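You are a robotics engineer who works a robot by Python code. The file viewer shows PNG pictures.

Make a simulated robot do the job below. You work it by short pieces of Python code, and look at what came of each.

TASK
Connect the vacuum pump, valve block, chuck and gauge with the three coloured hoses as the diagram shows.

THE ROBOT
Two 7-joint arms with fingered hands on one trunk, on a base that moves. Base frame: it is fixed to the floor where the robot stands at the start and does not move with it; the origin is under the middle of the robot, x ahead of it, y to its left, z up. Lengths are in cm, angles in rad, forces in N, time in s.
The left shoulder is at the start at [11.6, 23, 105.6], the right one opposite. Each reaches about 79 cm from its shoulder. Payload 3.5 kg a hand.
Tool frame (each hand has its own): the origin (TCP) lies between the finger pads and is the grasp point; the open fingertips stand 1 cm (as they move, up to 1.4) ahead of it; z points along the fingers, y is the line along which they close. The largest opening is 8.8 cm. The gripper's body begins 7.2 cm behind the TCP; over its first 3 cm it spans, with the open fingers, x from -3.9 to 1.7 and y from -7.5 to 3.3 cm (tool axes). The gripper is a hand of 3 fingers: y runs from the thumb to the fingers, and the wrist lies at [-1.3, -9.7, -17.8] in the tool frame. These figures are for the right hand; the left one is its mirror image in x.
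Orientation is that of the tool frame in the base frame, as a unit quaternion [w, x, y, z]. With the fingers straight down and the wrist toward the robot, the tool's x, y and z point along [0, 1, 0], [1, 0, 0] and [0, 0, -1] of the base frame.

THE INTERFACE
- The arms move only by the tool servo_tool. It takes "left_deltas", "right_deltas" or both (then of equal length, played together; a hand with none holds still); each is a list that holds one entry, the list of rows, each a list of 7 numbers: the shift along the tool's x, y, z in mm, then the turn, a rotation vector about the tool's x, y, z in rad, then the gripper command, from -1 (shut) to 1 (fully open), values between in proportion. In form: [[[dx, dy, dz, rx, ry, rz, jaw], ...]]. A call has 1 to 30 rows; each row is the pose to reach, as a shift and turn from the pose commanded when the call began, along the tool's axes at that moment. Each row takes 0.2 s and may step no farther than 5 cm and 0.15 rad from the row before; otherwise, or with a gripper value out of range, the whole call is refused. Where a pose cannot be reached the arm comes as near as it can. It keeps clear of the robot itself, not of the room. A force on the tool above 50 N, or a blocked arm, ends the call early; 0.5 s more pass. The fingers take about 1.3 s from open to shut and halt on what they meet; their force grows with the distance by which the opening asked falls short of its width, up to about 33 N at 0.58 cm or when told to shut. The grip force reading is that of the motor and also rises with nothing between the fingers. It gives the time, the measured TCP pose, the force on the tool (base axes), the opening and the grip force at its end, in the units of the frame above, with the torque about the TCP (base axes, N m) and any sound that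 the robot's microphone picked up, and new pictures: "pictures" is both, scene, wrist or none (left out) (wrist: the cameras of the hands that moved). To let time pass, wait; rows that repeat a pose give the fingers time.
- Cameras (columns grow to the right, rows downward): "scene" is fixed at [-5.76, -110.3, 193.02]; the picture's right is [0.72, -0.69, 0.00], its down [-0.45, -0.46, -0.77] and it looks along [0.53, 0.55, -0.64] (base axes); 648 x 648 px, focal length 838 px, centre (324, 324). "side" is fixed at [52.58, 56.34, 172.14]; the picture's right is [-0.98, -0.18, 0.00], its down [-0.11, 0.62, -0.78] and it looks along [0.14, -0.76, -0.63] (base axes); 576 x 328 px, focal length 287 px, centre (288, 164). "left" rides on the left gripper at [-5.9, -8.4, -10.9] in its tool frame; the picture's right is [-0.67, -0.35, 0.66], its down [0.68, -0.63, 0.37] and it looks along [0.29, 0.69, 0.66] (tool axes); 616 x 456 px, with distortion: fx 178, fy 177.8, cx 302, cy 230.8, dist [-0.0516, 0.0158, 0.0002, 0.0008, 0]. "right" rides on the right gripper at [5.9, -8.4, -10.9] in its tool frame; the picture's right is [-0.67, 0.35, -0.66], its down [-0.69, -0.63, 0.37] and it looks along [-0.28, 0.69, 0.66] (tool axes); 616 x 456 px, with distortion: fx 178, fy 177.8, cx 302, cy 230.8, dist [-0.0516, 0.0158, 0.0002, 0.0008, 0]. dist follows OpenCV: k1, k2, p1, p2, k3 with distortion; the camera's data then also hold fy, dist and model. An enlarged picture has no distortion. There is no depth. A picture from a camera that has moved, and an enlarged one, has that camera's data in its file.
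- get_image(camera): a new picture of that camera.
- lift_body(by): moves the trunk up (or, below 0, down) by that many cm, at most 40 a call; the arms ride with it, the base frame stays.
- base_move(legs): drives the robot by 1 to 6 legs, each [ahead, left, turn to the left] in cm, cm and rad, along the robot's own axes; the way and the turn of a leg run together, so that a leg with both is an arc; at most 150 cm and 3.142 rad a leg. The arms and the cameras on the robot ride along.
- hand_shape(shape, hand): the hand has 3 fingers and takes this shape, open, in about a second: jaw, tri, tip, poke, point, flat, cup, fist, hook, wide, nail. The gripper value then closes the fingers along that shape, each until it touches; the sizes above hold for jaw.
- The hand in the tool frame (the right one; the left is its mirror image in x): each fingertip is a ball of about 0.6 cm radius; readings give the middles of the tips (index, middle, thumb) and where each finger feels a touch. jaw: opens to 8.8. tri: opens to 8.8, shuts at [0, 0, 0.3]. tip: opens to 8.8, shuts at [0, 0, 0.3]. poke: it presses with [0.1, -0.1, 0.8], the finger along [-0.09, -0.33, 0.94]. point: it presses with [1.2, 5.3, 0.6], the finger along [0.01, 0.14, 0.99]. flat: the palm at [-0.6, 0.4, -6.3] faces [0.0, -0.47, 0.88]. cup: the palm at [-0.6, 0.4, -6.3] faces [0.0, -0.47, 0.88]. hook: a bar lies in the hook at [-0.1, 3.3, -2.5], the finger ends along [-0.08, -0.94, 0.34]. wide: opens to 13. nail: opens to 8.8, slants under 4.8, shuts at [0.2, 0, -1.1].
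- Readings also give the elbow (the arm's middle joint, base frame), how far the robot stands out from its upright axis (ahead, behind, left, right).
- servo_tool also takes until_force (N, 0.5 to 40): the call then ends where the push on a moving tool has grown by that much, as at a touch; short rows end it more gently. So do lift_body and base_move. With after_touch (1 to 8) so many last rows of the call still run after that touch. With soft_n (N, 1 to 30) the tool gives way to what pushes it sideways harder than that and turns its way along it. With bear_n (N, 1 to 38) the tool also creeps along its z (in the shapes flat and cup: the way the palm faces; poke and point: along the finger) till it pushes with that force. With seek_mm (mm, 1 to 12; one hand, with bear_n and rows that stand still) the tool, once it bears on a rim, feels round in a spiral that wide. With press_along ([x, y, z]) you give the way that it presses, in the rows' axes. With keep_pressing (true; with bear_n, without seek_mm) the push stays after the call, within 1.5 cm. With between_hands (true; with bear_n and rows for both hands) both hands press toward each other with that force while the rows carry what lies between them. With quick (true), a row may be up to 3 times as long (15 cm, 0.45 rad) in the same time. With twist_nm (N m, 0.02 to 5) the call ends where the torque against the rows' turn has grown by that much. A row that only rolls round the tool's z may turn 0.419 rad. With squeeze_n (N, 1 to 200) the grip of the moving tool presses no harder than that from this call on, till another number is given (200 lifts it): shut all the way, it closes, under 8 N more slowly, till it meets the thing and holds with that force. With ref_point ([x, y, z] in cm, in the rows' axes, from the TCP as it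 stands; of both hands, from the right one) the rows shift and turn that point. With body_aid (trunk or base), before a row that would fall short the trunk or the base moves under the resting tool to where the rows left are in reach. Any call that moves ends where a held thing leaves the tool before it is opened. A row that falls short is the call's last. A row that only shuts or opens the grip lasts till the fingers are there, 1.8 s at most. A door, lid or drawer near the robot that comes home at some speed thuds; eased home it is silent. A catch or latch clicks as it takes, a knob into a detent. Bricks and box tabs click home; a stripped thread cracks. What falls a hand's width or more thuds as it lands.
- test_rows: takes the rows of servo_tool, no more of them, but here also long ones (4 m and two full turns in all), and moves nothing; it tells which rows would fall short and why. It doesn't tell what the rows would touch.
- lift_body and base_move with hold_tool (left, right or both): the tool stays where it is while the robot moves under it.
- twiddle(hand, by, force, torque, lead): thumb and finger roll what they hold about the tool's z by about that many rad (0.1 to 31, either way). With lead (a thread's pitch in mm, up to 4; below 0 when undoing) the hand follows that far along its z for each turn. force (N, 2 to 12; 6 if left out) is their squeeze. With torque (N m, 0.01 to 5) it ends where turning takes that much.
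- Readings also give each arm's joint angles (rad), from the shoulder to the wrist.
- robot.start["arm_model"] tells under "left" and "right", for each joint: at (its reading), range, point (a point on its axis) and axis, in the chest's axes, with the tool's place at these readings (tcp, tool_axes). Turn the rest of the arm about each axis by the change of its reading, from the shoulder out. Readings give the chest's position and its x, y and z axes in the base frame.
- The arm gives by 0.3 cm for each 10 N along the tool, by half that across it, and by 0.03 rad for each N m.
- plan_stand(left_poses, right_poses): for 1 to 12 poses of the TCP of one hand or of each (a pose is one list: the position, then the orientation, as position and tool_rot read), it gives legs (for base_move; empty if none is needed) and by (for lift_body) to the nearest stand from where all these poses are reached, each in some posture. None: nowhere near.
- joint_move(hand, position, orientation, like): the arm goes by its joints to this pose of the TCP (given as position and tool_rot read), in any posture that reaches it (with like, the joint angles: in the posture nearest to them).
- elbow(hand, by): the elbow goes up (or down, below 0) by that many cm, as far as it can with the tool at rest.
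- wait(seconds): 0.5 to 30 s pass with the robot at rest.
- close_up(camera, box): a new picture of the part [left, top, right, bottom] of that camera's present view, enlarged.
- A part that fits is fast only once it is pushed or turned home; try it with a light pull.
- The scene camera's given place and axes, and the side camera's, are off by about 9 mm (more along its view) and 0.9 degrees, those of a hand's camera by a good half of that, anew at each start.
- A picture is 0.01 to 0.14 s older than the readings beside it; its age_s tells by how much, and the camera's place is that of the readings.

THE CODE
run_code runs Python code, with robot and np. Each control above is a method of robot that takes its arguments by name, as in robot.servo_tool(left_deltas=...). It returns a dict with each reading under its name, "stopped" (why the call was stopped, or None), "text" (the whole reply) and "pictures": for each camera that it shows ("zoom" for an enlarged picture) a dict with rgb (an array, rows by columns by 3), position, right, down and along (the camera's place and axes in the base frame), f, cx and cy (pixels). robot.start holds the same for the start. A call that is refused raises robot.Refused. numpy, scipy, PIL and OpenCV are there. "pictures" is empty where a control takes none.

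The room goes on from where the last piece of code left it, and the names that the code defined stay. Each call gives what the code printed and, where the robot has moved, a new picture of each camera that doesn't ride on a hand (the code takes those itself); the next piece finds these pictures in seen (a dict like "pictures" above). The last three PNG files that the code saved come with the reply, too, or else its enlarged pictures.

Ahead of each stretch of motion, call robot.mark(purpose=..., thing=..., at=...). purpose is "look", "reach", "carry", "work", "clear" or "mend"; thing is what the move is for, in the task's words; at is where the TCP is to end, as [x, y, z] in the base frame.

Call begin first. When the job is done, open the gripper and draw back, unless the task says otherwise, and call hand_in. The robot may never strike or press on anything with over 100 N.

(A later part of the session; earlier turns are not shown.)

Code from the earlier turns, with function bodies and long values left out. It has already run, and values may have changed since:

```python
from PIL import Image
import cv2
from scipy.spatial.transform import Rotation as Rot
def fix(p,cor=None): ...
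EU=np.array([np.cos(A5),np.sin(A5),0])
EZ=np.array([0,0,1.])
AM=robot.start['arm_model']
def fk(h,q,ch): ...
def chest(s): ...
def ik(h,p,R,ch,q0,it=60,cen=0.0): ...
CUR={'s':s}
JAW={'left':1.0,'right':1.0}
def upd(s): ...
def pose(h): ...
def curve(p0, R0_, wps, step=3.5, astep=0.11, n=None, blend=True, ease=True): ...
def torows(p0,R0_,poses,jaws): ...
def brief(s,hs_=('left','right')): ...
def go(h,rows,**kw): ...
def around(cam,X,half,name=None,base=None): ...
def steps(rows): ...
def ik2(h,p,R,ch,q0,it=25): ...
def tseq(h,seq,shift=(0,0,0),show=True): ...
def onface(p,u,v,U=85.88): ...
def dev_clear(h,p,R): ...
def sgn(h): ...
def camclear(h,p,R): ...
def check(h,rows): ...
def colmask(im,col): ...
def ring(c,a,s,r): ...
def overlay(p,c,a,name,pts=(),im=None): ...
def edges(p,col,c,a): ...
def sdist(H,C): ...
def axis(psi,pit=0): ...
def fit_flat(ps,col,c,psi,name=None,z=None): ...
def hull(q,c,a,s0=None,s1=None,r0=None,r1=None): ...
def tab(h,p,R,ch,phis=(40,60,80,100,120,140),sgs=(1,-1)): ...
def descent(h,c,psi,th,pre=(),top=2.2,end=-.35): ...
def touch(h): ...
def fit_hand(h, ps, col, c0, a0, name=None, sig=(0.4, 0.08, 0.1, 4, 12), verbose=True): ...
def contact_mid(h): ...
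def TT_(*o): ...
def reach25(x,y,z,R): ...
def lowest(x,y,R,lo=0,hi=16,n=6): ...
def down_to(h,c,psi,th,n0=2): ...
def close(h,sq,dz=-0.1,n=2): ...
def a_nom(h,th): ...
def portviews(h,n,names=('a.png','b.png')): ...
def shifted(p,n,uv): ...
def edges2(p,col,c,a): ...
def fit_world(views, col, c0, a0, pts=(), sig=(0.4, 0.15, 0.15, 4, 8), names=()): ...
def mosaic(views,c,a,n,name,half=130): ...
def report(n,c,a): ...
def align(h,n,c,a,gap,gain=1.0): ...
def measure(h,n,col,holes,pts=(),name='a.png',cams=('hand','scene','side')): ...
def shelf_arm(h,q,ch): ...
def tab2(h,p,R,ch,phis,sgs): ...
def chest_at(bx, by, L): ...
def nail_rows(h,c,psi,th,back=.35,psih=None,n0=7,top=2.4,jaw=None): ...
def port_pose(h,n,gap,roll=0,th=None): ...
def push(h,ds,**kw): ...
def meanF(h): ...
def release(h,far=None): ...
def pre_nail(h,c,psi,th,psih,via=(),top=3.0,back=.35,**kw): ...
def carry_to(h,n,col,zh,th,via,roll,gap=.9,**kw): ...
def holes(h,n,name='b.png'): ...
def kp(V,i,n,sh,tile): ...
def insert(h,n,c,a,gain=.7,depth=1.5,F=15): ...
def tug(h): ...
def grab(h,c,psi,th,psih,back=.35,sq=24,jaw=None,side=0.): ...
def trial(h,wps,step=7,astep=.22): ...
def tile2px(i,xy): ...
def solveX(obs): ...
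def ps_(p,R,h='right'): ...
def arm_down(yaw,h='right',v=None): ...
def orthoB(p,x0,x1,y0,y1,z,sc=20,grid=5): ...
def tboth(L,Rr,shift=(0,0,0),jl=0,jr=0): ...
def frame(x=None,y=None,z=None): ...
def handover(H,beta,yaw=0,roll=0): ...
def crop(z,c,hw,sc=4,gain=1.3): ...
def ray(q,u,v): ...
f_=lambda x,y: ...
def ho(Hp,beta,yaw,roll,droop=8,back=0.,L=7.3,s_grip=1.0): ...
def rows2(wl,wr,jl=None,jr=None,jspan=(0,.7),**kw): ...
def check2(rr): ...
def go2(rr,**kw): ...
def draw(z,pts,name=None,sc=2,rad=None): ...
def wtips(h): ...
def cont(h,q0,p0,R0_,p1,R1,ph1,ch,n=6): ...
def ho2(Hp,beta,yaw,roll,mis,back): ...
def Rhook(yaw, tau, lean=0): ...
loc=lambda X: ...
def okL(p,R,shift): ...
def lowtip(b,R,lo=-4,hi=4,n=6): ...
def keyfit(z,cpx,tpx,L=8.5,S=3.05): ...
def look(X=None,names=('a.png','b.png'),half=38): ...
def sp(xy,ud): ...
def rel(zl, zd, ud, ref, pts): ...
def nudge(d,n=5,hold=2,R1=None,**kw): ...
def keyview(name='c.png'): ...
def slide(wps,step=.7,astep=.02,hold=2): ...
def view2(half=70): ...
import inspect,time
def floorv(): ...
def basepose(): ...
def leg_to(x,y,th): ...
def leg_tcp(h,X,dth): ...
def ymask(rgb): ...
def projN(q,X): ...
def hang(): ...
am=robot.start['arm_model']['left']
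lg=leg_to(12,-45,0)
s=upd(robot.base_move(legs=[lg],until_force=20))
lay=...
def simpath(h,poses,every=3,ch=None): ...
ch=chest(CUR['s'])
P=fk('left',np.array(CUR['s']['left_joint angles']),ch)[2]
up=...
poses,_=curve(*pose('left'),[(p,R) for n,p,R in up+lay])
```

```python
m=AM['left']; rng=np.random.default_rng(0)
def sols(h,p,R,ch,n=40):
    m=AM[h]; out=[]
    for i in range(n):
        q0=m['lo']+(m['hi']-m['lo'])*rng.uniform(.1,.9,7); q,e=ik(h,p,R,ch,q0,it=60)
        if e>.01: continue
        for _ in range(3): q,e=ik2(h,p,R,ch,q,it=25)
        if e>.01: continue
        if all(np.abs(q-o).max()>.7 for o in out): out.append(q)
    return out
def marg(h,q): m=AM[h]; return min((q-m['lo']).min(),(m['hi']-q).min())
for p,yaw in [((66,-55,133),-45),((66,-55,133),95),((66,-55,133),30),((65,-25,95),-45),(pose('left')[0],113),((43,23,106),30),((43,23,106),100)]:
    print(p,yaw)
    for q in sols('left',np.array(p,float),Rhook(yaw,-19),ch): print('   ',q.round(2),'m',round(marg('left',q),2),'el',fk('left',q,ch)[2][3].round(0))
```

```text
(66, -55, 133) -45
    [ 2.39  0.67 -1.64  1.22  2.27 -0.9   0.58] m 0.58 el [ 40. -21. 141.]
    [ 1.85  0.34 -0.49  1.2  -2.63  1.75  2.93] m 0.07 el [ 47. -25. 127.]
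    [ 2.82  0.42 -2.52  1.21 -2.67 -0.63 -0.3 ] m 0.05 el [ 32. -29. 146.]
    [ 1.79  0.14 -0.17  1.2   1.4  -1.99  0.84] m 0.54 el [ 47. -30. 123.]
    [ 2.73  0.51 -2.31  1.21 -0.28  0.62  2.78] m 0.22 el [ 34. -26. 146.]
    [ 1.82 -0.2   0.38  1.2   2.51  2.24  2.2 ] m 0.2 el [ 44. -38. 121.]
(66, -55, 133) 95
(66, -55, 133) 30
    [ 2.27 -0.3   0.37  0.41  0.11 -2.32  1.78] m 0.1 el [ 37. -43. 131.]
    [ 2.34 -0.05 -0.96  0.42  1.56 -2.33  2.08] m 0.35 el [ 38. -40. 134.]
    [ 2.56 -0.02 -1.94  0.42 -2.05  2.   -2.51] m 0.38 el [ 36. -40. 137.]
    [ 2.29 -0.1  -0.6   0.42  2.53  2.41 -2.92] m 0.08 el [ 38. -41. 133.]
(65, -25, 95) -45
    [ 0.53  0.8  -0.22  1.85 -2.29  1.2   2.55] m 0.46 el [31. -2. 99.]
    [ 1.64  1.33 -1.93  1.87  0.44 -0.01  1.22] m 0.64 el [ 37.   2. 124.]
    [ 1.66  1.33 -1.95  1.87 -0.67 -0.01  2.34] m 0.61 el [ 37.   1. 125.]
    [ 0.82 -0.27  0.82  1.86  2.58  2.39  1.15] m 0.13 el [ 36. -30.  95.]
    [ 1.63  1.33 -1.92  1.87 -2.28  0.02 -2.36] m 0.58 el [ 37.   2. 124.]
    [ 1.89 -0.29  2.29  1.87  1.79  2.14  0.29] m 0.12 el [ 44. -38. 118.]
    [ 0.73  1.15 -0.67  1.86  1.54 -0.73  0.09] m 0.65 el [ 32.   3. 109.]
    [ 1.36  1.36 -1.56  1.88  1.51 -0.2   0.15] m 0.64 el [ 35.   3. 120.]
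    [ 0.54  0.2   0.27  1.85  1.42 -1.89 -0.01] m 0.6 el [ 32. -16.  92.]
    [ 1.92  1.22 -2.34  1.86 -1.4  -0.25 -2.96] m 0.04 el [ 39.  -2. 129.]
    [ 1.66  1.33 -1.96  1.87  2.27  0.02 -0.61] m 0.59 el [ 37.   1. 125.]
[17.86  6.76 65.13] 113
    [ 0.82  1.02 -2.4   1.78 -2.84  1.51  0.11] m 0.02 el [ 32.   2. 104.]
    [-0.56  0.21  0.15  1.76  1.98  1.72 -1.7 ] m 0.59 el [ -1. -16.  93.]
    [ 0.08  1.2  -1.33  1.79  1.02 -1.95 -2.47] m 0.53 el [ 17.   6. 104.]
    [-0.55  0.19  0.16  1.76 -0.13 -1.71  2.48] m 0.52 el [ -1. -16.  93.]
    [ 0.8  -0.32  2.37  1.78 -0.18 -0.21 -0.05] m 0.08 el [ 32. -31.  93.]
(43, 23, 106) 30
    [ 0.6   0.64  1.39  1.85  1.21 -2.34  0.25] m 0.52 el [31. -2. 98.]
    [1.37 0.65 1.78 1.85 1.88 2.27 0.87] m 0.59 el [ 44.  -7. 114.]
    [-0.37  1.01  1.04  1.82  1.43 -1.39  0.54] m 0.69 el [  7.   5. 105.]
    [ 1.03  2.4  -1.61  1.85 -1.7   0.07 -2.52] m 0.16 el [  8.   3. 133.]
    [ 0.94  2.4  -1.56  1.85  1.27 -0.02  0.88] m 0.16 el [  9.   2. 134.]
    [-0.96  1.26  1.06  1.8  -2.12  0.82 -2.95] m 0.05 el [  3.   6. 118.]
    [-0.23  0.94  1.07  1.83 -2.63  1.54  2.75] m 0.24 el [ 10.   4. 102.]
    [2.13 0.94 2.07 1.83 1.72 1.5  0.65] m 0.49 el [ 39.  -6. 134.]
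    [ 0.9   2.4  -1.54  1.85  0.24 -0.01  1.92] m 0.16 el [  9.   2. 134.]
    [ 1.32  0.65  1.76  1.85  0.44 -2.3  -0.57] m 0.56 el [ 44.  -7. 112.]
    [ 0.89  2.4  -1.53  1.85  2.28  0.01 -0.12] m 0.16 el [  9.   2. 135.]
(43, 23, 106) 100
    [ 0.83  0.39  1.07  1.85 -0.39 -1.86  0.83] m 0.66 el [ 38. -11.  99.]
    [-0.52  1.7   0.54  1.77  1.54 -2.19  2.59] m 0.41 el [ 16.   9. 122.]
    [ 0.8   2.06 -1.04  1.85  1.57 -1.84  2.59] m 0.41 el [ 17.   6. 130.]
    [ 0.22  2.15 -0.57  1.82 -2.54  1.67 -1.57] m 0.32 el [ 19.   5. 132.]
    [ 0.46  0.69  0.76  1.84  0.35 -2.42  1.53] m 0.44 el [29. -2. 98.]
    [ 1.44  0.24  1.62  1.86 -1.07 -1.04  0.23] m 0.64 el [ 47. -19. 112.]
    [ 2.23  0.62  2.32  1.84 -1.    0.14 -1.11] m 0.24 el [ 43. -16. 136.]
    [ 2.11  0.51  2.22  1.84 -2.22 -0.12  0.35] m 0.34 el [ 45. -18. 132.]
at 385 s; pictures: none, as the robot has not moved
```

```python
up=[('a',np.array([20,8,70.]),Rhook(160,-19)),('b',np.array([26,6,78.]),Rhook(215,-19)),('c',np.array([36,2,92.]),Rhook(265,-19)),('d',np.array([45,-3,112.]),Rhook(295,-19)),('e',np.array([51,-17,132.]),Rhook(312,-19)),('f',np.array([58,-37,135.]),Rhook(315,-19)),('g',np.array([66,-55,133.]),Rhook(315,-19))]
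tseq('left',up); tseq('left',up+lay)
poses,_=curve(*pose('left'),[(p,R) for n,p,R in up+lay]); simpath('left',poses)
```

```text
left ['a', 'b', 'c', 'd', 'e', 'f', 'g'] -> left hand would fall short: row 3, 4, 5, 6, 7 (row 3: joint 5 at its end (1 is at the shoulder); short by 14.1 cm and 0.698 rad; another posture of the arm reaches the last pose; with body_aid the robot looks for a place from which the rows are in reach)
   left ['a', 'b', 'c', 'd', 'e', 'f', 'g', 'f', 'g', 'h'] -> left hand would fall short: row 3, 4, 5, 6, 7, 8, 9, 10 (row 3: joint 5 at its end (1 is at the shoulder); short by 14.1 cm and 0.698 rad; another posture of the arm reaches the last pose; with body_aid the robot looks for a place from which the rows are in reach)
0 [18.  7. 65.] [ 0.44  1.2  -1.81  1.79  1.14 -1.8  -2.31] e 0.0 dq 0.04 el [ 24.   5. 105.] wr [21. -3. 76.]
3 [19.  7. 67.] [ 0.49  1.28 -1.73  1.77  1.4  -1.72 -2.37] e 0.0 dq 0.1 el [ 24.   6. 107.] wr [25. -1. 78.]
6 [20.  8. 69.] [ 0.53  1.36 -1.66  1.7   1.7  -1.65 -2.44] e 0.0 dq 0.1 el [ 25.   7. 109.] wr [28.  2. 80.]
9 [21.  8. 71.] [ 0.56  1.42 -1.6   1.61  2.03 -1.66 -2.48] e 0.0 dq 0.11 el [ 25.   7. 111.] wr [31.  5. 82.]
12 [23.  7. 74.] [ 0.6   1.48 -1.55  1.52  2.37 -1.72 -2.46] e 0.0 dq 0.11 el [ 25.   8. 113.] wr [34.  7. 85.]
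15 [25.  6. 77.] [ 0.59  1.53 -1.5   1.43  2.67 -1.79 -2.38] e 0.0 dq 0.1 el [ 24.   8. 115.] wr [35. 10. 87.]
17 [27.  6. 79.] [ 0.55  1.58 -1.41  1.41  2.84 -1.85 -2.28] e 0.034 dq 0.07 el [ 23.   8. 116.] wr [36. 11. 90.]
18 [28.  5. 81.] [ 0.5   1.62 -1.31  1.42  2.84 -1.89 -2.19] e 0.162 dq 0.1 el [ 22.   8. 117.] wr [36. 12. 92.]
19 [29.  5. 83.] [ 0.42  1.65 -1.18  1.42  2.84 -1.92 -2.1 ] e 0.286 dq 0.13 el [ 22.   9. 118.] wr [36. 13. 93.]
20 [31.  4. 85.] [ 0.33  1.68 -1.04  1.43  2.84 -1.95 -2.  ] e 0.404 dq 0.14 el [ 21.   9. 118.] wr [37. 14. 95.]
21 [32.  4. 86.] [ 0.24  1.72 -0.91  1.44  2.84 -1.95 -1.92] e 0.518 dq 0.13 el [ 20.   9. 119.] wr [37. 15. 97.]
22 [33.  3. 88.] [ 0.15  1.76 -0.79  1.45  2.84 -1.94 -1.84] e 0.63 dq 0.12 el [ 19.   9. 121.] wr [37. 15. 99.]
23 [34.  3. 90.] [ 0.06  1.8  -0.67  1.46  2.84 -1.9  -1.79] e 0.745 dq 0.11 el [ 19.   8. 122.] wr [ 38.  16. 101.]
24 [36.  2. 92.] [ 0.01  1.88 -0.61  1.47  2.84 -1.87 -1.75] e 0.888 dq 0.07 el [ 19.   8. 124.] wr [ 38.  16. 104.]
25 [37.  1. 94.] [ 0.09  1.97 -0.68  1.48  2.84 -1.86 -1.69] e 1.053 dq 0.09 el [ 19.   7. 127.] wr [ 39.  17. 108.]
26 [38.  1. 97.] [ 0.31  2.05 -0.84  1.52  2.84 -1.86 -1.59] e 1.161 dq 0.22 el [ 19.   6. 129.] wr [ 39.  17. 112.]
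27 [ 40.  -0. 100.] [ 0.6   2.1  -1.04  1.57  2.84 -1.82 -1.47] e 1.159 dq 0.3 el [ 17.   6. 131.] wr [ 40.  16. 115.]
28 [ 41.  -1. 103.] [ 0.95  2.14 -1.27  1.64  2.84 -1.75 -1.35] e 1.05 dq 0.35 el [ 15.   6. 131.] wr [ 40.  15. 117.]
29 [ 43.  -2. 107.] [ 1.35  2.17 -1.53  1.72  2.84 -1.65 -1.22] e 0.853 dq 0.4 el [ 13.   6. 129.] wr [ 40.  13. 118.]
30 [ 44.  -3. 110.] [ 1.8   2.21 -1.81  1.79  2.84 -1.57 -1.03] e 0.584 dq 0.46 el [ 12.   7. 126.] wr [ 41.  10. 120.]
31 [ 45.  -4. 113.] [ 2.26  2.27 -2.05  1.85  2.84 -1.56 -0.76] e 0.292 dq 0.46 el [ 12.   7. 123.] wr [ 42.   7. 123.]
32 [ 46.  -5. 115.] [ 2.49  2.29 -2.12  1.89  2.84 -1.55 -0.55] e 0.125 dq 0.23 el [ 13.   8. 121.] wr [ 42.   5. 126.]
33 [ 47.  -7. 118.] [ 2.57  2.26 -2.11  1.92  2.84 -1.51 -0.42] e 0.049 dq 0.13 el [ 14.   8. 121.] wr [ 43.   2. 129.]
36 [ 49. -13. 126.] [ 2.57  2.06 -1.92  1.95  2.79 -1.36 -0.11] e 0.0 dq 0.11 el [ 17.   7. 127.] wr [ 44.  -4. 137.]
39 [ 52. -20. 132.] [ 2.52  1.81 -1.74  1.91  2.67 -1.24  0.17] e 0.0 dq 0.09 el [ 22.   5. 132.] wr [ 46. -12. 143.]
42 [ 56. -30. 134.] [ 2.46  1.53 -1.64  1.87  2.48 -1.07  0.39] e 0.0 dq 0.1 el [ 28.   1. 137.] wr [ 49. -22. 145.]
45 [ 59. -40. 135.] [ 2.43  1.21 -1.61  1.72  2.32 -0.98  0.57] e 0.0 dq 0.1 el [ 33.  -6. 140.] wr [ 53. -31. 145.]
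48 [ 63. -49. 134.] [ 2.39  0.89 -1.6   1.46  2.24 -0.92  0.63] e 0.0 dq 0.11 el [ 38. -14. 141.] wr [ 57. -41. 144.]
51 [ 66. -53. 129.] [ 2.34  0.74 -1.64  1.38  2.13 -0.82  0.66] e 0.0 dq 0.06 el [ 41. -18. 140.] wr [ 60. -45. 140.]
54 [ 66. -49. 120.] [ 2.26  0.87 -1.79  1.67  1.8  -0.55  0.81] e 0.0 dq 0.12 el [ 41. -14. 138.] wr [ 59. -41. 131.]
57 [ 66. -43. 112.] [ 2.14  1.02 -1.89  1.87  1.37 -0.39  1.01] e 0.0 dq 0.15 el [ 41.  -9. 135.] wr [ 59. -35. 123.]
60 [ 65. -36. 104.] [ 1.94  1.16 -1.92  1.94  1.11 -0.3   1.  ] e 0.0 dq 0.05 el [ 40.  -4. 130.] wr [ 59. -28. 115.]
63 [ 65. -28.  97.] [ 1.99  1.18 -2.24  1.87  1.22 -0.04  0.69] e 0.0 dq 0.15 el [ 39.  -3. 130.] wr [ 60. -21. 109.]
65 [ 65. -25.  95.] [ 2.03  1.14 -2.4   1.83  1.14  0.1   0.71] e 0.0 dq 0.06 el [ 40.  -4. 131.] wr [ 60. -18. 107.]
at 385 s; pictures: scene, side
```

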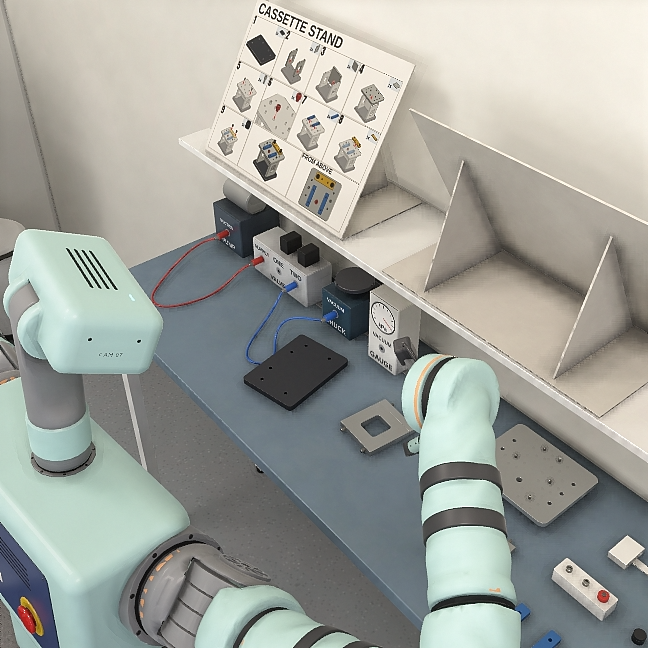

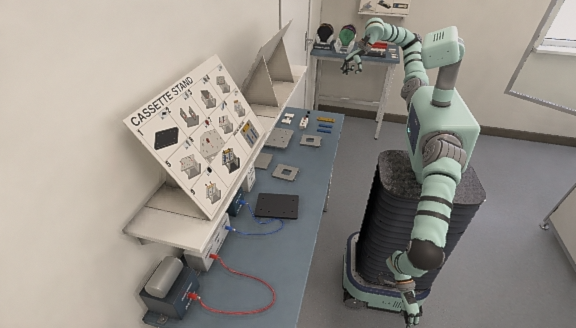

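```python
from scipy.optimize import least_squares
from scipy.sparse import lil_matrix
def fkN(h,Q,ch):
    m=AM[h]; N=len(Q); R=np.tile(ch[1],(N,1,1)); t=np.tile(ch[0],(N,1)); P=[]
    for i in range(7):
        P.append(R@m['P'][i]+t); Ri=Rot.from_rotvec(np.outer(Q[:,i]-m['at'][i],m['A'][i]/np.linalg.norm(m['A'][i]))).as_matrix()
        t=t+np.einsum('nij,nj->ni',R,m['P'][i]-Ri@m['P'][i]); R=R@Ri
    return R@np.array(m['tcp'])+t,R@m['R'],np.stack(P,1)
GT=Rhook(0,-17).T@(-EZ)
def planq(q0,q1,N=24,mid=None,ch=None,hose=45.,nf=60):
    ch=ch or chest(CUR['s']); m=AM['left']; b=basepose()
    Q0=np.linspace(q0,q1,N) if mid is None else np.vstack([np.linspace(q0,mid,N//2,endpoint=False),np.linspace(mid,q1,N-N//2)])
    def full(x): return np.vstack([q0,x.reshape(-1,7),q1])
    def res(x):
        Q=full(x); p,R,P=fkN('left',Q,ch); g=-R[:,2,:]
        r_t=(g-GT)*25
        r_l=np.maximum(0,.3-(Q-m['lo']))*12+np.maximum(0,.3-(m['hi']-Q))*12
        u=p@EU
        tab=np.minimum(np.maximum(0,u-46),np.maximum(0,89+hose-p[:,2]))*.6
        body=np.maximum(0,np.minimum(36-(p[:,0]-b[0]),38-(p[:,1]-b[1])))*.5
        fl=np.maximum(0,hose+8-p[:,2])*.5
        wb=np.maximum(0,np.minimum(24-(P[:,6,0]-b[0]),33-(P[:,6,1]-b[1])))*.5+np.maximum(0,np.minimum(22-(P[:,3,0]-b[0]),28-(P[:,3,1]-b[1])))*.5
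        ue=P[:,3]@EU; el=np.minimum(np.maximum(0,ue-45),np.maximum(0,96-P[:,3,2]))*.5
        d=np.diff(Q,axis=0); dp=np.diff(p,axis=0)/22; dR=(R[1:]-R[:-1]).reshape(-1,9)*.6
        return np.r_[np.c_[r_t,r_l,tab,body,fl,wb,el][1:-1].ravel(),np.c_[d,dp,dR].ravel()*2.5]
    n=N-2; S=lil_matrix((15*n+19*(N-1),7*n))
    for i in range(n):
        S[15*i:15*i+15,7*i:7*i+7]=1; S[15*n+19*i:15*n+19*i+38,7*i:7*i+7]=1
    r=least_squares(res,Q0[1:-1].ravel(),jac_sparsity=S,max_nfev=nf); return full(r.x),r.cost
def showq(Q,every=2,ch=None):
    p,R,P=fkN('left',Q,ch or chest(CUR['s']))
    for i in range(0,len(Q),every): print(i,Q[i].round(2),p[i].round(0),'yaw',round(np.degrees(np.arctan2(R[i,1,1],R[i,0,1]))),'tilt',round(np.degrees(np.arccos(np.clip(-R[i,2,:]@GT,-1,1))),1),'el',P[i,3].round(0))
q0=np.array(CUR['s']['left_joint angles']); goals=sols('left',np.array([66,-55,133.]),Rhook(-45,-17),ch)
t0=time.time(); R_=[]
for g in goals:
    Q,c=planq(q0,g); R_.append((c,Q)); print(g.round(2),round(c,1),round(time.time()-t0,1))
R_.sort(key=lambda a:a[0]); showq(R_[0][1]); print(); showq(R_[1][1])
```

```text
[ 1.8   0.    0.05  1.15  1.27 -2.15  0.8 ] 19.4 2.8
[ 2.36  0.64 -1.58  1.18  2.28 -0.99  0.59] 20.4 5.7
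[ 2.01  0.51 -0.86  1.17  1.83 -1.49  0.82] 18.7 8.3
[ 1.88  0.34 -0.51  1.16 -2.6   1.76  2.91] 34.5 12.1
[ 2.81  0.4  -2.52  1.16 -2.69 -0.7  -0.25] 32.3 13.6
[ 2.72  0.51 -2.28  1.17 -0.34  0.69  2.8 ] 32.5 17.5
0 [ 0.43  1.2  -1.82  1.79  1.1  -1.81 -2.3 ] [18.  7. 65.] yaw 113 tilt 2.6 el [ 23.   5. 104.]
2 [ 0.33  1.2  -1.41  1.8   1.59 -1.92 -2.21] [20.  1. 67.] yaw 143 tilt 0.4 el [ 22.   5. 104.]
4 [ 0.2   1.19 -1.02  1.73  2.03 -2.03 -2.01] [22. -3. 69.] yaw 175 tilt 0.4 el [ 20.   6. 104.]
6 [ 0.04  1.15 -0.61  1.66  2.38 -2.08 -1.73] [27. -7. 72.] yaw -152 tilt 0.4 el [ 18.   6. 103.]
8 [-0.1   1.07 -0.19  1.62  2.56 -2.06 -1.39] [33. -8. 77.] yaw -120 tilt 0.4 el [ 15.   5. 102.]
10 [-0.14  0.96  0.18  1.72  2.57 -1.99 -0.97] [40. -8. 84.] yaw -93 tilt 0.4 el [ 13.   4. 100.]
12 [-0.08  0.95  0.45  1.89  2.56 -1.95 -0.5 ] [44. -7. 95.] yaw -75 tilt 0.4 el [ 15.   4. 101.]
14 [ 0.11  1.03  0.61  2.06  2.57 -1.93  0.02] [ 46. -10. 108.] yaw -63 tilt 0.4 el [ 19.   5. 103.]
16 [ 0.57  1.22  0.49  2.18  2.57 -1.89  0.58] [ 46. -18. 120.] yaw -57 tilt 0.4 el [ 28.   6. 111.]
18 [ 1.39  1.25 -0.08  1.92  2.56 -1.94  0.86] [ 49. -26. 133.] yaw -56 tilt 0.6 el [ 36.   2. 123.]
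20 [ 1.68  0.95 -0.44  1.7   2.24 -1.81  0.83] [ 57. -37. 134.] yaw -56 tilt 0.4 el [ 43.  -7. 127.]
22 [ 1.91  0.66 -0.73  1.37  1.94 -1.6   0.81] [ 63. -49. 134.] yaw -50 tilt 0.4 el [ 46. -17. 130.]

0 [ 0.43  1.2  -1.82  1.79  1.1  -1.81 -2.3 ] [18.  7. 65.] yaw 113 tilt 2.6 el [ 23.   5. 104.]
2 [ 0.32  1.2  -1.38  1.8   1.62 -1.93 -2.2 ] [20.  0. 67.] yaw 145 tilt 0.4 el [ 22.   5. 104.]
4 [ 0.17  1.18 -0.95  1.72  2.09 -2.05 -1.97] [23. -4. 69.] yaw 179 tilt 0.4 el [ 20.   6. 104.]
6 [ 0.01  1.13 -0.51  1.64  2.44 -2.1  -1.65] [28. -7. 73.] yaw -145 tilt 0.4 el [ 17.   5. 103.]
8 [-0.13  1.01 -0.06  1.63  2.57 -2.05 -1.26] [35. -8. 78.] yaw -111 tilt 0.4 el [ 14.   4. 101.]
10 [-0.12  0.93  0.3   1.78  2.57 -1.99 -0.78] [42. -8. 88.] yaw -86 tilt 0.4 el [ 14.   3. 100.]
12 [-0.01  0.95  0.57  1.96  2.57 -1.98 -0.24] [ 46.  -8. 101.] yaw -68 tilt 0.4 el [ 16.   4. 101.]
14 [ 0.26  1.09  0.67  2.13  2.57 -1.99  0.36] [ 46. -12. 114.] yaw -56 tilt 0.4 el [ 23.   6. 105.]
16 [ 0.86  1.29  0.4   2.13  2.59 -2.01  0.89] [ 46. -19. 127.] yaw -48 tilt 0.4 el [ 31.   6. 116.]
18 [ 1.46  1.01 -0.06  1.78  2.43 -2.18  1.  ] [ 54. -27. 134.] yaw -51 tilt 0.4 el [ 42.  -3. 122.]
20 [ 1.62  0.58 -0.13  1.54  2.04 -2.24  0.96] [ 62. -38. 134.] yaw -52 tilt 0.4 el [ 48. -15. 122.]
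22 [ 1.75  0.18 -0.04  1.26  1.55 -2.21  0.87] [ 65. -50. 134.] yaw -48 tilt 0.4 el [ 48. -28. 123.]
at 385 s; pictures: none, as the robot has not moved
```

```python
for c,Q in R_[:3]:
    p,R,P=fkN('left',Q,ch)
    seq=[(str(i),p[i],R[i]) for i in range(1,len(Q))]
    print(tseq('left',seq,show=False)); print(tseq('left',seq+lay,show=False))
```

```text
left hand would fall short: row 14, 21, 22, 23 (row 14: joint 5 at its end (1 is at the shoulder); short by 6.6 cm and 5.864 rad; another posture of the arm reaches the last pose; with body_aid the robot looks for a place from which the rows are in reach)
left hand would fall short: row 14, 21, 22, 23, 24, 25, 26 (row 14: joint 5 at its end (1 is at the shoulder); short by 6.6 cm and 5.864 rad; another posture of the arm reaches the last pose; with body_aid the robot looks for a place from which the rows are in reach)
left hand would fall short: row 13, 20, 21, 22, 23 (row 13: joint 5 at its end (1 is at the shoulder); short by 6.5 cm and 5.829 rad; another posture of the arm reaches the last pose; with body_aid the robot looks for a place from which the rows are in reach)
left hand would fall short: row 13, 20, 21, 22, 23, 24, 25, 26 (row 13: joint 5 at its end (1 is at the shoulder); short by 6.5 cm and 5.829 rad; another posture of the arm reaches the last pose; with body_aid the robot looks for a place from which the rows are in reach)
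left hand would fall short: row 17, 20, 21, 22, 23 (row 17: joint 5 at its end (1 is at the shoulder); short by 7.5 cm and 5.899 rad; another posture of the arm reaches the last pose; with body_aid the robot looks for a place from which the rows are in reach)
left hand would fall short: row 17, 20, 21, 22, 23, 24, 25, 26 (row 17: joint 5 at its end (1 is at the shoulder); short by 7.5 cm and 5.899 rad; another posture of the arm reaches the last pose; with body_aid the robot looks for a place from which the rows are in reach)
at 385 s; pictures: scene, side
```

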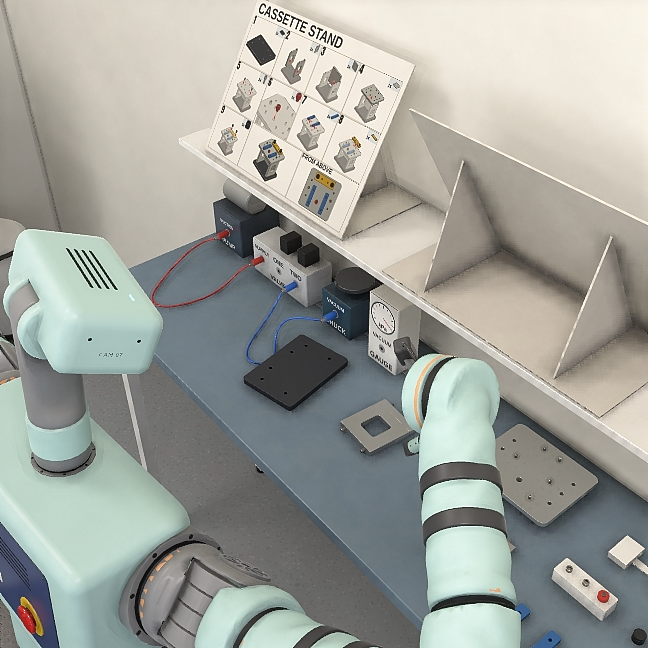

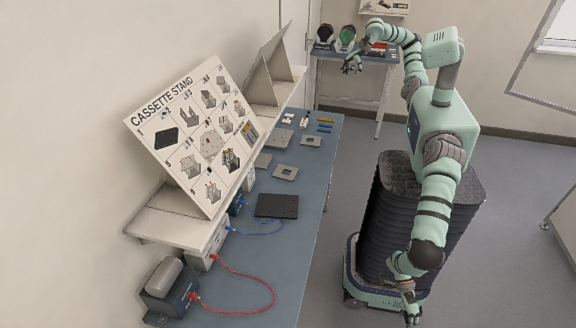

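```python
def unwrap(rows):
    out=[]; prev=np.zeros(3)
    for r in rows:
        v=np.array(r[3:6]); n=np.linalg.norm(v)
        if n>1e-6:
            alt=v/n*(n-2*np.pi)
            if np.linalg.norm(alt-prev)<np.linalg.norm(v-prev): v=alt
        prev=v; out.append([*r[:3],*map(float,v),r[6]])
    return out
def tpos(h,poses):
    rows=unwrap(torows(*pose(h),poses,[JAW[h]]*len(poses)))
    try: return check(h,rows)
    except robot.Refused as e: return 'REFUSED '+str(e)
for c,Q in R_[:3]:
    p,R,P=fkN('left',Q,ch)
    ps_=[(p[i],R[i]) for i in range(1,len(Q))]
    print(tpos('left',ps_+[(a,b) for n,a,b in lay]))
```

```text
left hand would fall short: row 21, 22, 23, 24, 25, 26 (row 21: joint 2 at its end (1 is at the shoulder); short by 6.3 cm and 0.035 rad; another posture of the arm reaches the last pose; with body_aid the robot looks for a place from which the rows are in reach)
left hand would fall short: row 20, 21, 22, 23, 24, 25, 26 (row 20: joint 2 at its end (1 is at the shoulder); short by 3.6 cm and 0.0 rad; another posture of the arm reaches the last pose; with body_aid the robot looks for a place from which the rows are in reach)
every row is in reach
at 385 s; pictures: scene, side
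```

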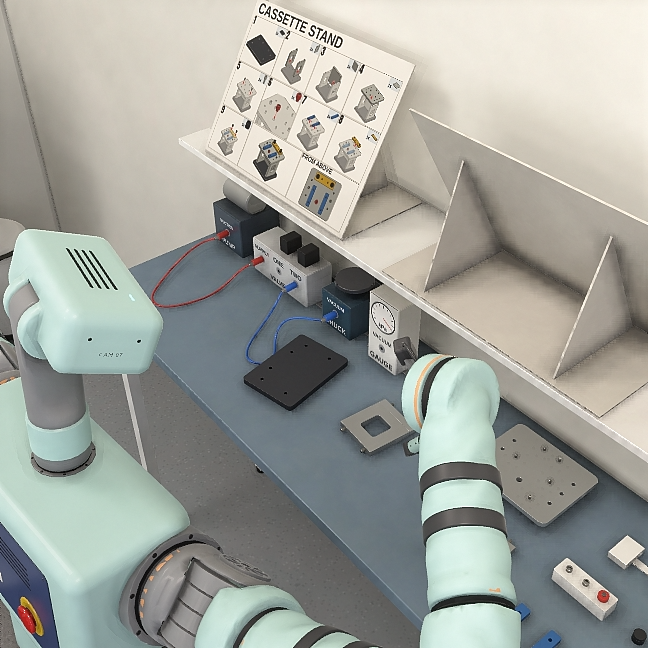

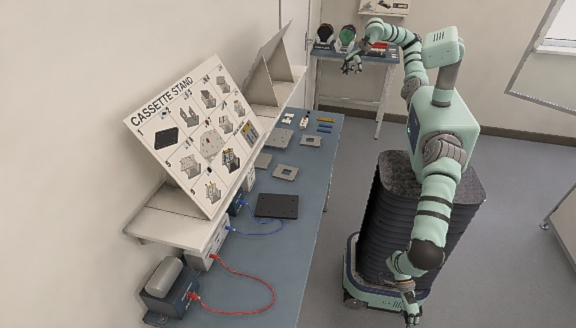

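```python
from scipy.interpolate import CubicSpline
from scipy.spatial.transform import RotationSpline
QP=R_[2][1]; showq(QP,2)
PK,RK,_=fkN('left',QP,ch)
def spl(h,wps,n=30,ramp=.3,jaw=None,wt=4.):
    p0,R0_=pose(h); P=np.array([p0]+[w_[0] for w_ in wps]); Rs=Rot.from_matrix([R0_]+[w_[1] for w_ in wps])
    d=np.sqrt(np.linalg.norm(np.diff(P,axis=0),axis=1)**2+((Rs[:-1].inv()*Rs[1:]).magnitude()*wt*6)**2); S=np.r_[0,np.cumsum(d)]/d.sum()
    t=(np.arange(n)+.5)/n; v=np.minimum(1,np.minimum(t,1-t)/ramp); v=(1-np.cos(np.pi*v))/2+.03; x=np.cumsum(v)/v.sum()
    cs=CubicSpline(S,P,bc_type='natural'); rs=RotationSpline(S,Rs); poses=[(cs(a),rs(min(a,1.)).as_matrix()) for a in x]
    return torows(p0,R0_,poses,[JAW[h] if jaw is None else jaw]*n),poses
rows,poses=spl('left',[(PK[i],RK[i]) for i in range(2,10)],n=30,ramp=.25); print(steps(rows)); t=check('left',rows); print(t)
if 'every row' in t:
    robot.mark(purpose='mend',thing='yellow hose',at=[float(a) for a in PK[9]])
    s=go('left',rows); k=hang()
```

```text
0 [ 0.43  1.2  -1.82  1.79  1.1  -1.81 -2.3 ] [18.  7. 65.] yaw 113 tilt 2.6 el [ 23.   5. 104.]
2 [ 0.34  1.2  -1.43  1.8   1.57 -1.91 -2.22] [20.  1. 66.] yaw 142 tilt 0.4 el [ 22.   5. 104.]
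4 [ 0.22  1.19 -1.05  1.73  2.01 -2.01 -2.03] [22. -3. 69.] yaw 173 tilt 0.4 el [ 21.   6. 104.]
6 [ 0.07  1.16 -0.67  1.65  2.36 -2.06 -1.77] [26. -6. 72.] yaw -155 tilt 0.4 el [ 18.   6. 103.]
8 [-0.06  1.09 -0.27  1.61  2.55 -2.04 -1.46] [33. -8. 76.] yaw -123 tilt 0.4 el [ 16.   5. 102.]
10 [-0.12  1.    0.09  1.67  2.57 -1.95 -1.07] [40. -8. 83.] yaw -96 tilt 0.4 el [ 14.   4. 101.]
12 [-0.06  1.    0.35  1.83  2.57 -1.89 -0.63] [45. -8. 93.] yaw -79 tilt 0.4 el [ 15.   5. 102.]
14 [ 0.13  1.08  0.46  2.1   2.57 -1.82 -0.12] [ 46. -14. 106.] yaw -72 tilt 0.4 el [ 20.   6. 104.]
16 [ 0.67  1.24  0.28  2.21  2.57 -1.73  0.41] [ 46. -23. 119.] yaw -69 tilt 0.4 el [ 29.   6. 112.]
18 [ 1.53  1.26 -0.31  1.91  2.56 -1.72  0.67] [ 49. -31. 133.] yaw -65 tilt 0.5 el [ 37.   1. 126.]
20 [ 1.9   1.07 -0.82  1.66  2.34 -1.45  0.58] [ 56. -41. 135.] yaw -61 tilt 0.4 el [ 41.  -6. 132.]
22 [ 2.23  0.81 -1.32  1.35  2.25 -1.14  0.56] [ 63. -50. 134.] yaw -52 tilt 0.4 el [ 41. -15. 138.]
(np.float64(1.4979263792460726), 0.11170927262978454)
every row is in reach
t 392.3 stopped None
left [35.96, -7.48, 78.65] uvz [36.48 -4.32 78.65] F [0.9, -0.1, -1.0] T [0.03, 0.02, -0.01] open 0.01 grip 5.9 q [0.298, 1.518, -0.977, 1.665, 2.866, -1.367, -1.88] el [21.73, 8.05, 113.74]
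    left_touch: [[-0.19, 0.34, 0.28], -, [-0.2, -0.21, 0.26]]
    left joints allow a turn about the tool's z of: [2.618, -2.094]
at 393 s; pictures: scene, side, a.png, b.png
```

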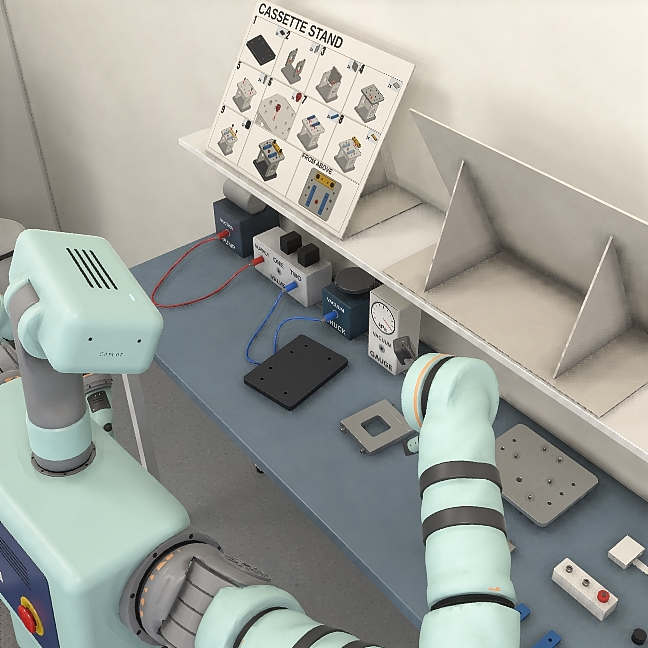

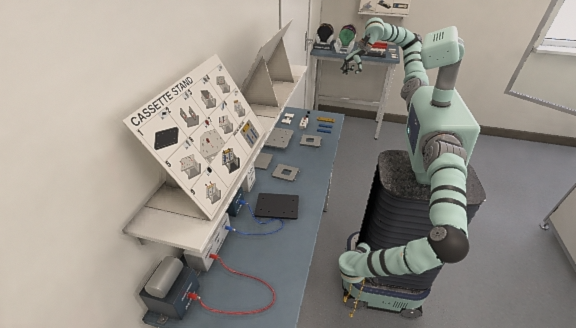

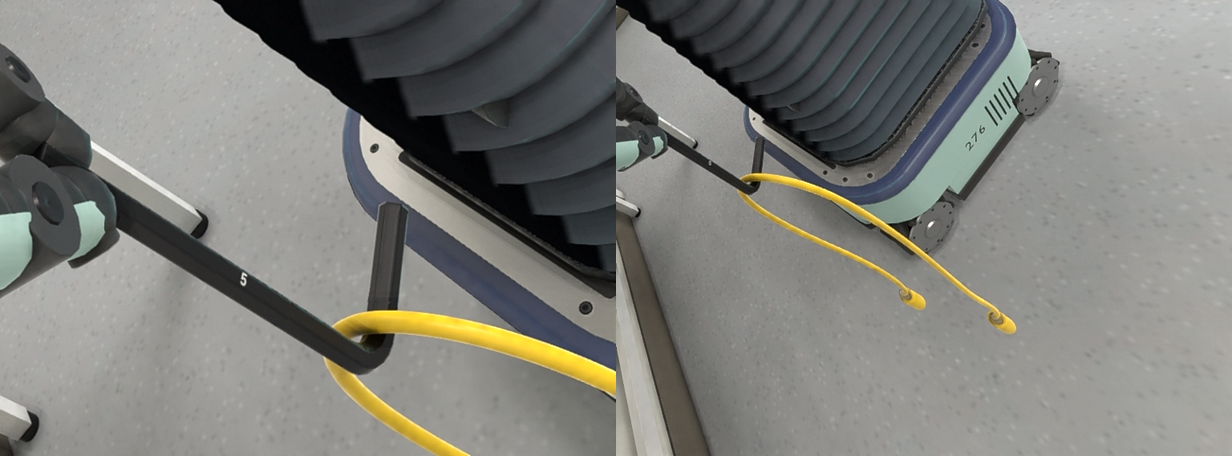

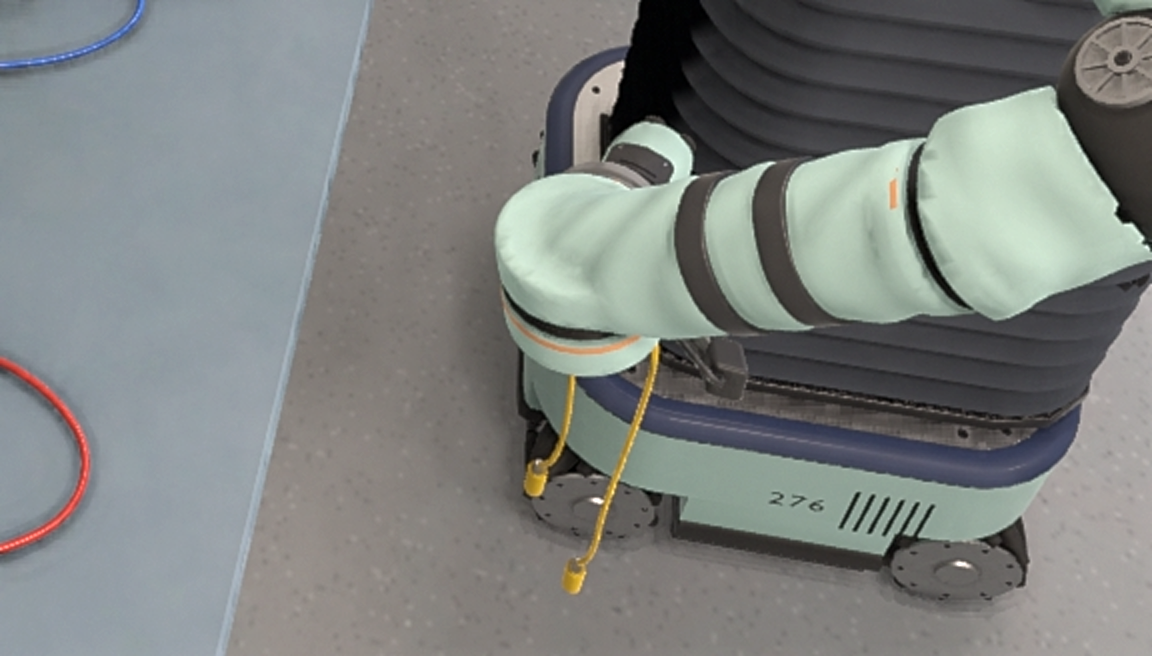

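```python
ch=chest(CUR['s']); q0=np.array(CUR['s']['left_joint angles']); print(CUR['s']['left_fingertips'])
Q,c=planq(q0,QP[-1],N=16); showq(Q,1)
p,R,P=fkN('left',Q,ch)
print(tpos('left',[(p[i],R[i]) for i in range(2,len(Q))]+[(a,b) for n,a,b in lay]))
print(tpos('left',[(PK[i],RK[i]) for i in range(10,24)]+[(a,b) for n,a,b in lay]))
```

```text
[[-0.23, 0.49, 0.41], [0.76, -0.17, -4.95], [-0.06, -0.56, 0.24]]
0 [ 0.3   1.52 -0.98  1.66  2.87 -1.37 -1.88] [36. -8. 79.] yaw -108 tilt 0.0 el [ 21.   8. 114.]
1 [ 0.03  1.25 -0.54  1.55  2.62 -1.54 -1.65] [36. -8. 75.] yaw -105 tilt 0.8 el [ 18.   7. 106.]
2 [-0.06  1.16 -0.29  1.55  2.58 -1.59 -1.47] [39. -8. 77.] yaw -96 tilt 0.0 el [ 16.   6. 104.]
3 [-0.08  1.13 -0.12  1.6   2.57 -1.62 -1.29] [41. -8. 80.] yaw -90 tilt 0.0 el [ 15.   6. 104.]
4 [-0.09  1.13  0.01  1.67  2.56 -1.65 -1.11] [44. -8. 85.] yaw -85 tilt 0.0 el [ 15.   6. 104.]
5 [-0.08  1.13  0.14  1.74  2.57 -1.67 -0.92] [45. -8. 89.] yaw -81 tilt 0.0 el [ 16.   6. 105.]
6 [-0.03  1.14  0.21  1.87  2.56 -1.67 -0.72] [ 46. -10.  95.] yaw -80 tilt 0.0 el [ 17.   6. 105.]
7 [ 0.04  1.16  0.26  2.02  2.57 -1.67 -0.49] [ 46. -14. 100.] yaw -80 tilt 0.0 el [ 18.   7. 106.]
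8 [ 0.21  1.19  0.25  2.15  2.57 -1.64 -0.24] [ 46. -19. 106.] yaw -81 tilt 0.0 el [ 22.   7. 107.]
9 [ 0.5   1.24  0.16  2.22  2.57 -1.59  0.01] [ 46. -24. 112.] yaw -80 tilt 0.0 el [ 27.   6. 110.]
10 [ 0.87  1.28 -0.02  2.21  2.57 -1.54  0.25] [ 45. -28. 119.] yaw -79 tilt 0.0 el [ 32.   5. 115.]
11 [ 1.31  1.27 -0.28  2.12  2.57 -1.51  0.44] [ 45. -33. 126.] yaw -77 tilt 0.0 el [ 36.   2. 122.]
12 [ 1.75  1.16 -0.63  1.83  2.5  -1.51  0.52] [ 50. -38. 134.] yaw -72 tilt 0.0 el [ 39.  -3. 129.]
13 [ 1.98  1.02 -0.94  1.64  2.36 -1.34  0.5 ] [ 56. -44. 134.] yaw -65 tilt 0.0 el [ 41.  -8. 133.]
14 [ 2.19  0.86 -1.26  1.41  2.28 -1.16  0.52] [ 61. -50. 134.] yaw -56 tilt 0.0 el [ 41. -14. 137.]
15 [ 2.36  0.64 -1.58  1.18  2.28 -0.99  0.59] [ 66. -55. 133.] yaw -45 tilt 0.0 el [ 41. -21. 140.]
every row is in reach
every row is in reach
at 393 s; pictures: scene, side
```

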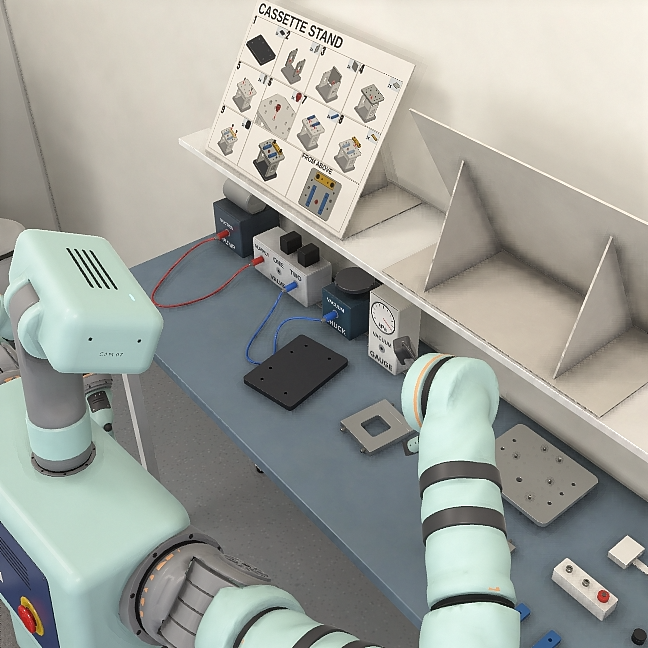

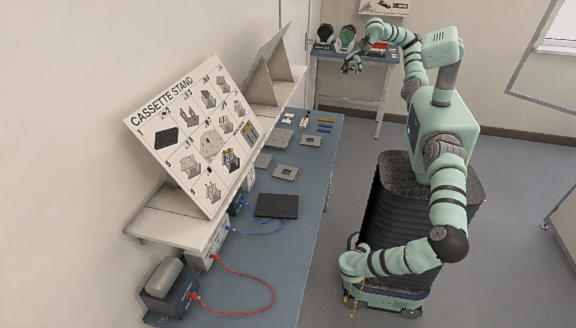

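```python
rows,poses=spl('left',[(p[i],R[i]) for i in range(3,12)]+[(np.array([47.,-36,134]),Rhook(-72,-17))],n=30,ramp=.3); print(steps(rows)); t=check('left',rows); print(t)
if 'every row' in t:
    robot.mark(purpose='mend',thing='yellow hose',at=[47,-36,134])
    s=go('left',rows); k=hang(); print(s['left_fingertips'])
```

```text
(np.float64(3.5491838733879497), 0.082318828910349)
every row is in reach
t 399.8 stopped None
left [46.95, -35.94, 134.17] uvz [ 49.9  -31.71 134.17] F [0.1, 0.8, -0.4] T [0.03, 0.02, 0.01] open 0.01 grip 5.4 q [1.784, 1.283, -0.604, 1.909, 2.623, -1.501, 0.522] el [36.97, -0.74, 129.94]
    left_touch: [[-0.21, 0.33, 0.24], -, [-0.24, -0.27, 0.36]]
    left joints allow a turn about the tool's z of: [0.524, -2.094]
[[-0.21, 0.36, 0.37], [0.76, -0.17, -4.95], [-0.14, -0.71, 0.31]]
at 402 s; pictures: scene, side, a.png, b.png
```

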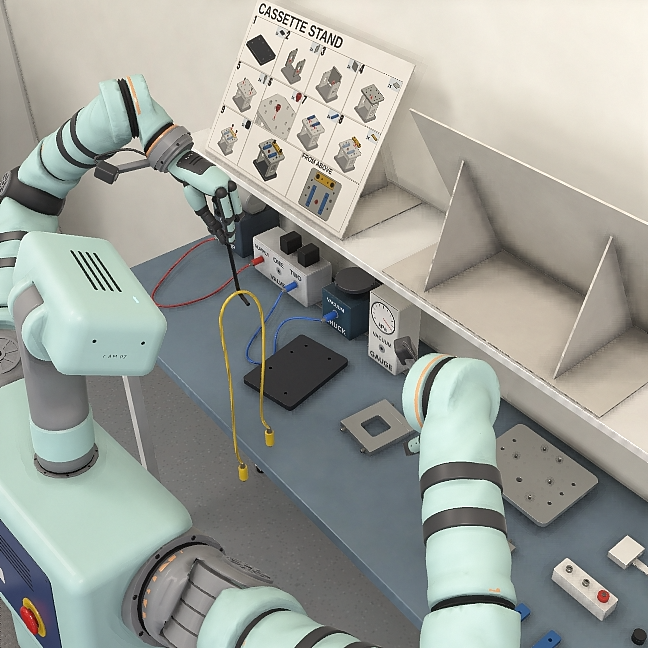

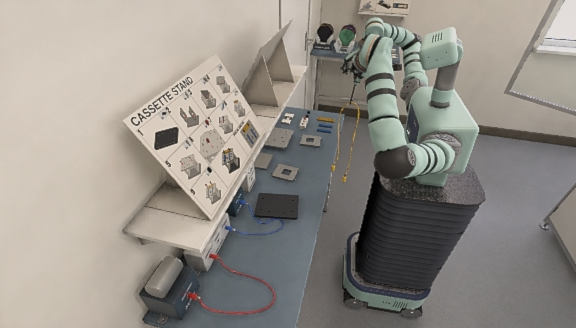

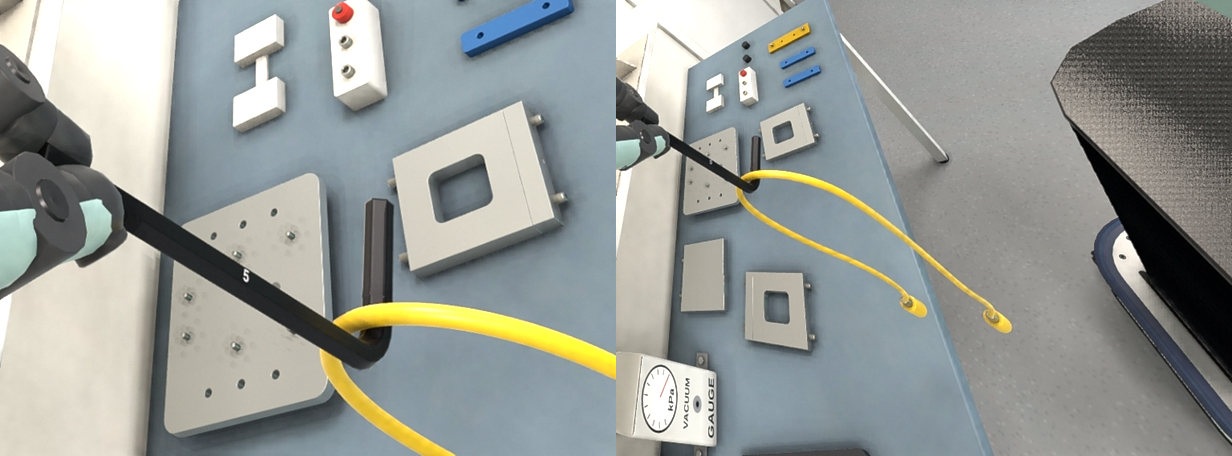

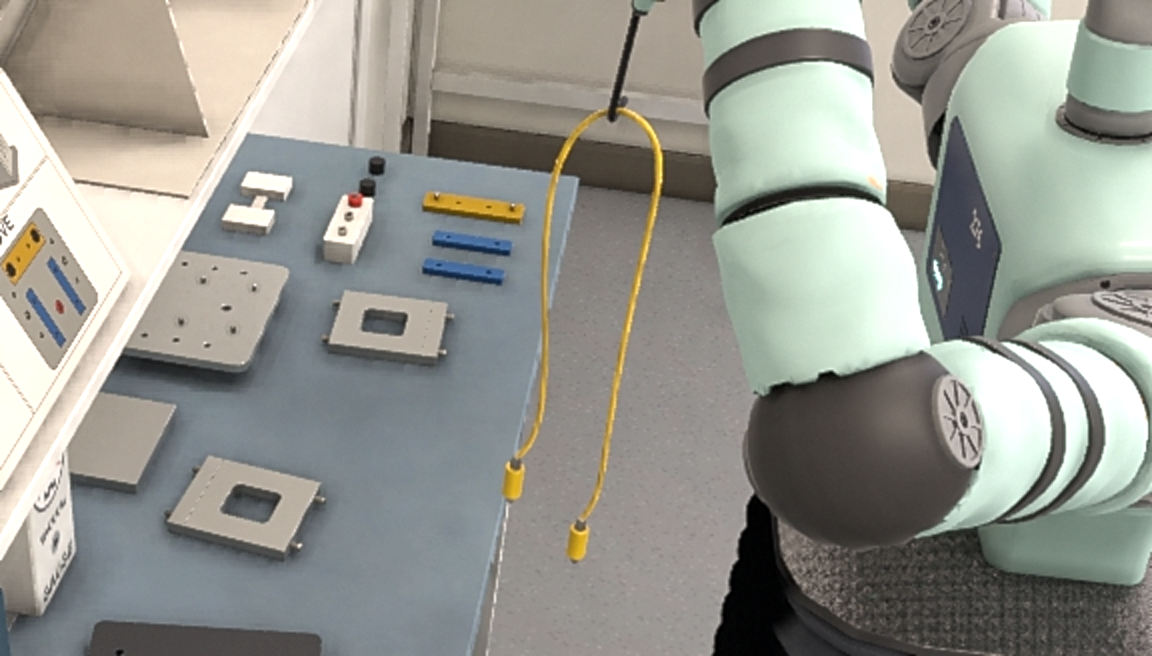

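```python
def tri(obs):
    A=np.zeros((3,3)); b=np.zeros(3); rs=[]
    for z,px in obs:
        o,d=ray(fix(z),*px); M=np.eye(3)-np.outer(d,d); A+=M; b+=M@o; rs.append((o,M))
    X=np.linalg.solve(A,b); return X,[round(float(np.linalg.norm(M@(X-o))),2) for o,M in rs]
def blobs(z,thr=.55,k=5):
    mk=(ymask(z['rgb'])>thr).astype(np.uint8); op=cv2.morphologyEx(mk,cv2.MORPH_OPEN,cv2.getStructuringElement(cv2.MORPH_ELLIPSE,(k,k)))
    n,lab,st,cen=cv2.connectedComponentsWithStats(op); return [(cen[i],st[i,4]) for i in range(1,n)]
p,R=pose('left'); X=p-EZ*41
za=around('scene',X,55); zb=around('side',X,22)
print(blobs(za,k=15),blobs(zb,k=9))
Image.fromarray(za['rgb']).save('a.png'); draw(zb,[],'b.png',2)
```

```text
[(array([452.71, 260.64]), np.int32(3504)), (array([297.16, 465.36]), np.int32(3429))] [(array([237.76, 123.03]), np.int32(852)), (array([322.46, 203.57]), np.int32(817))]
at 402 s; pictures: a.png, b.png
```

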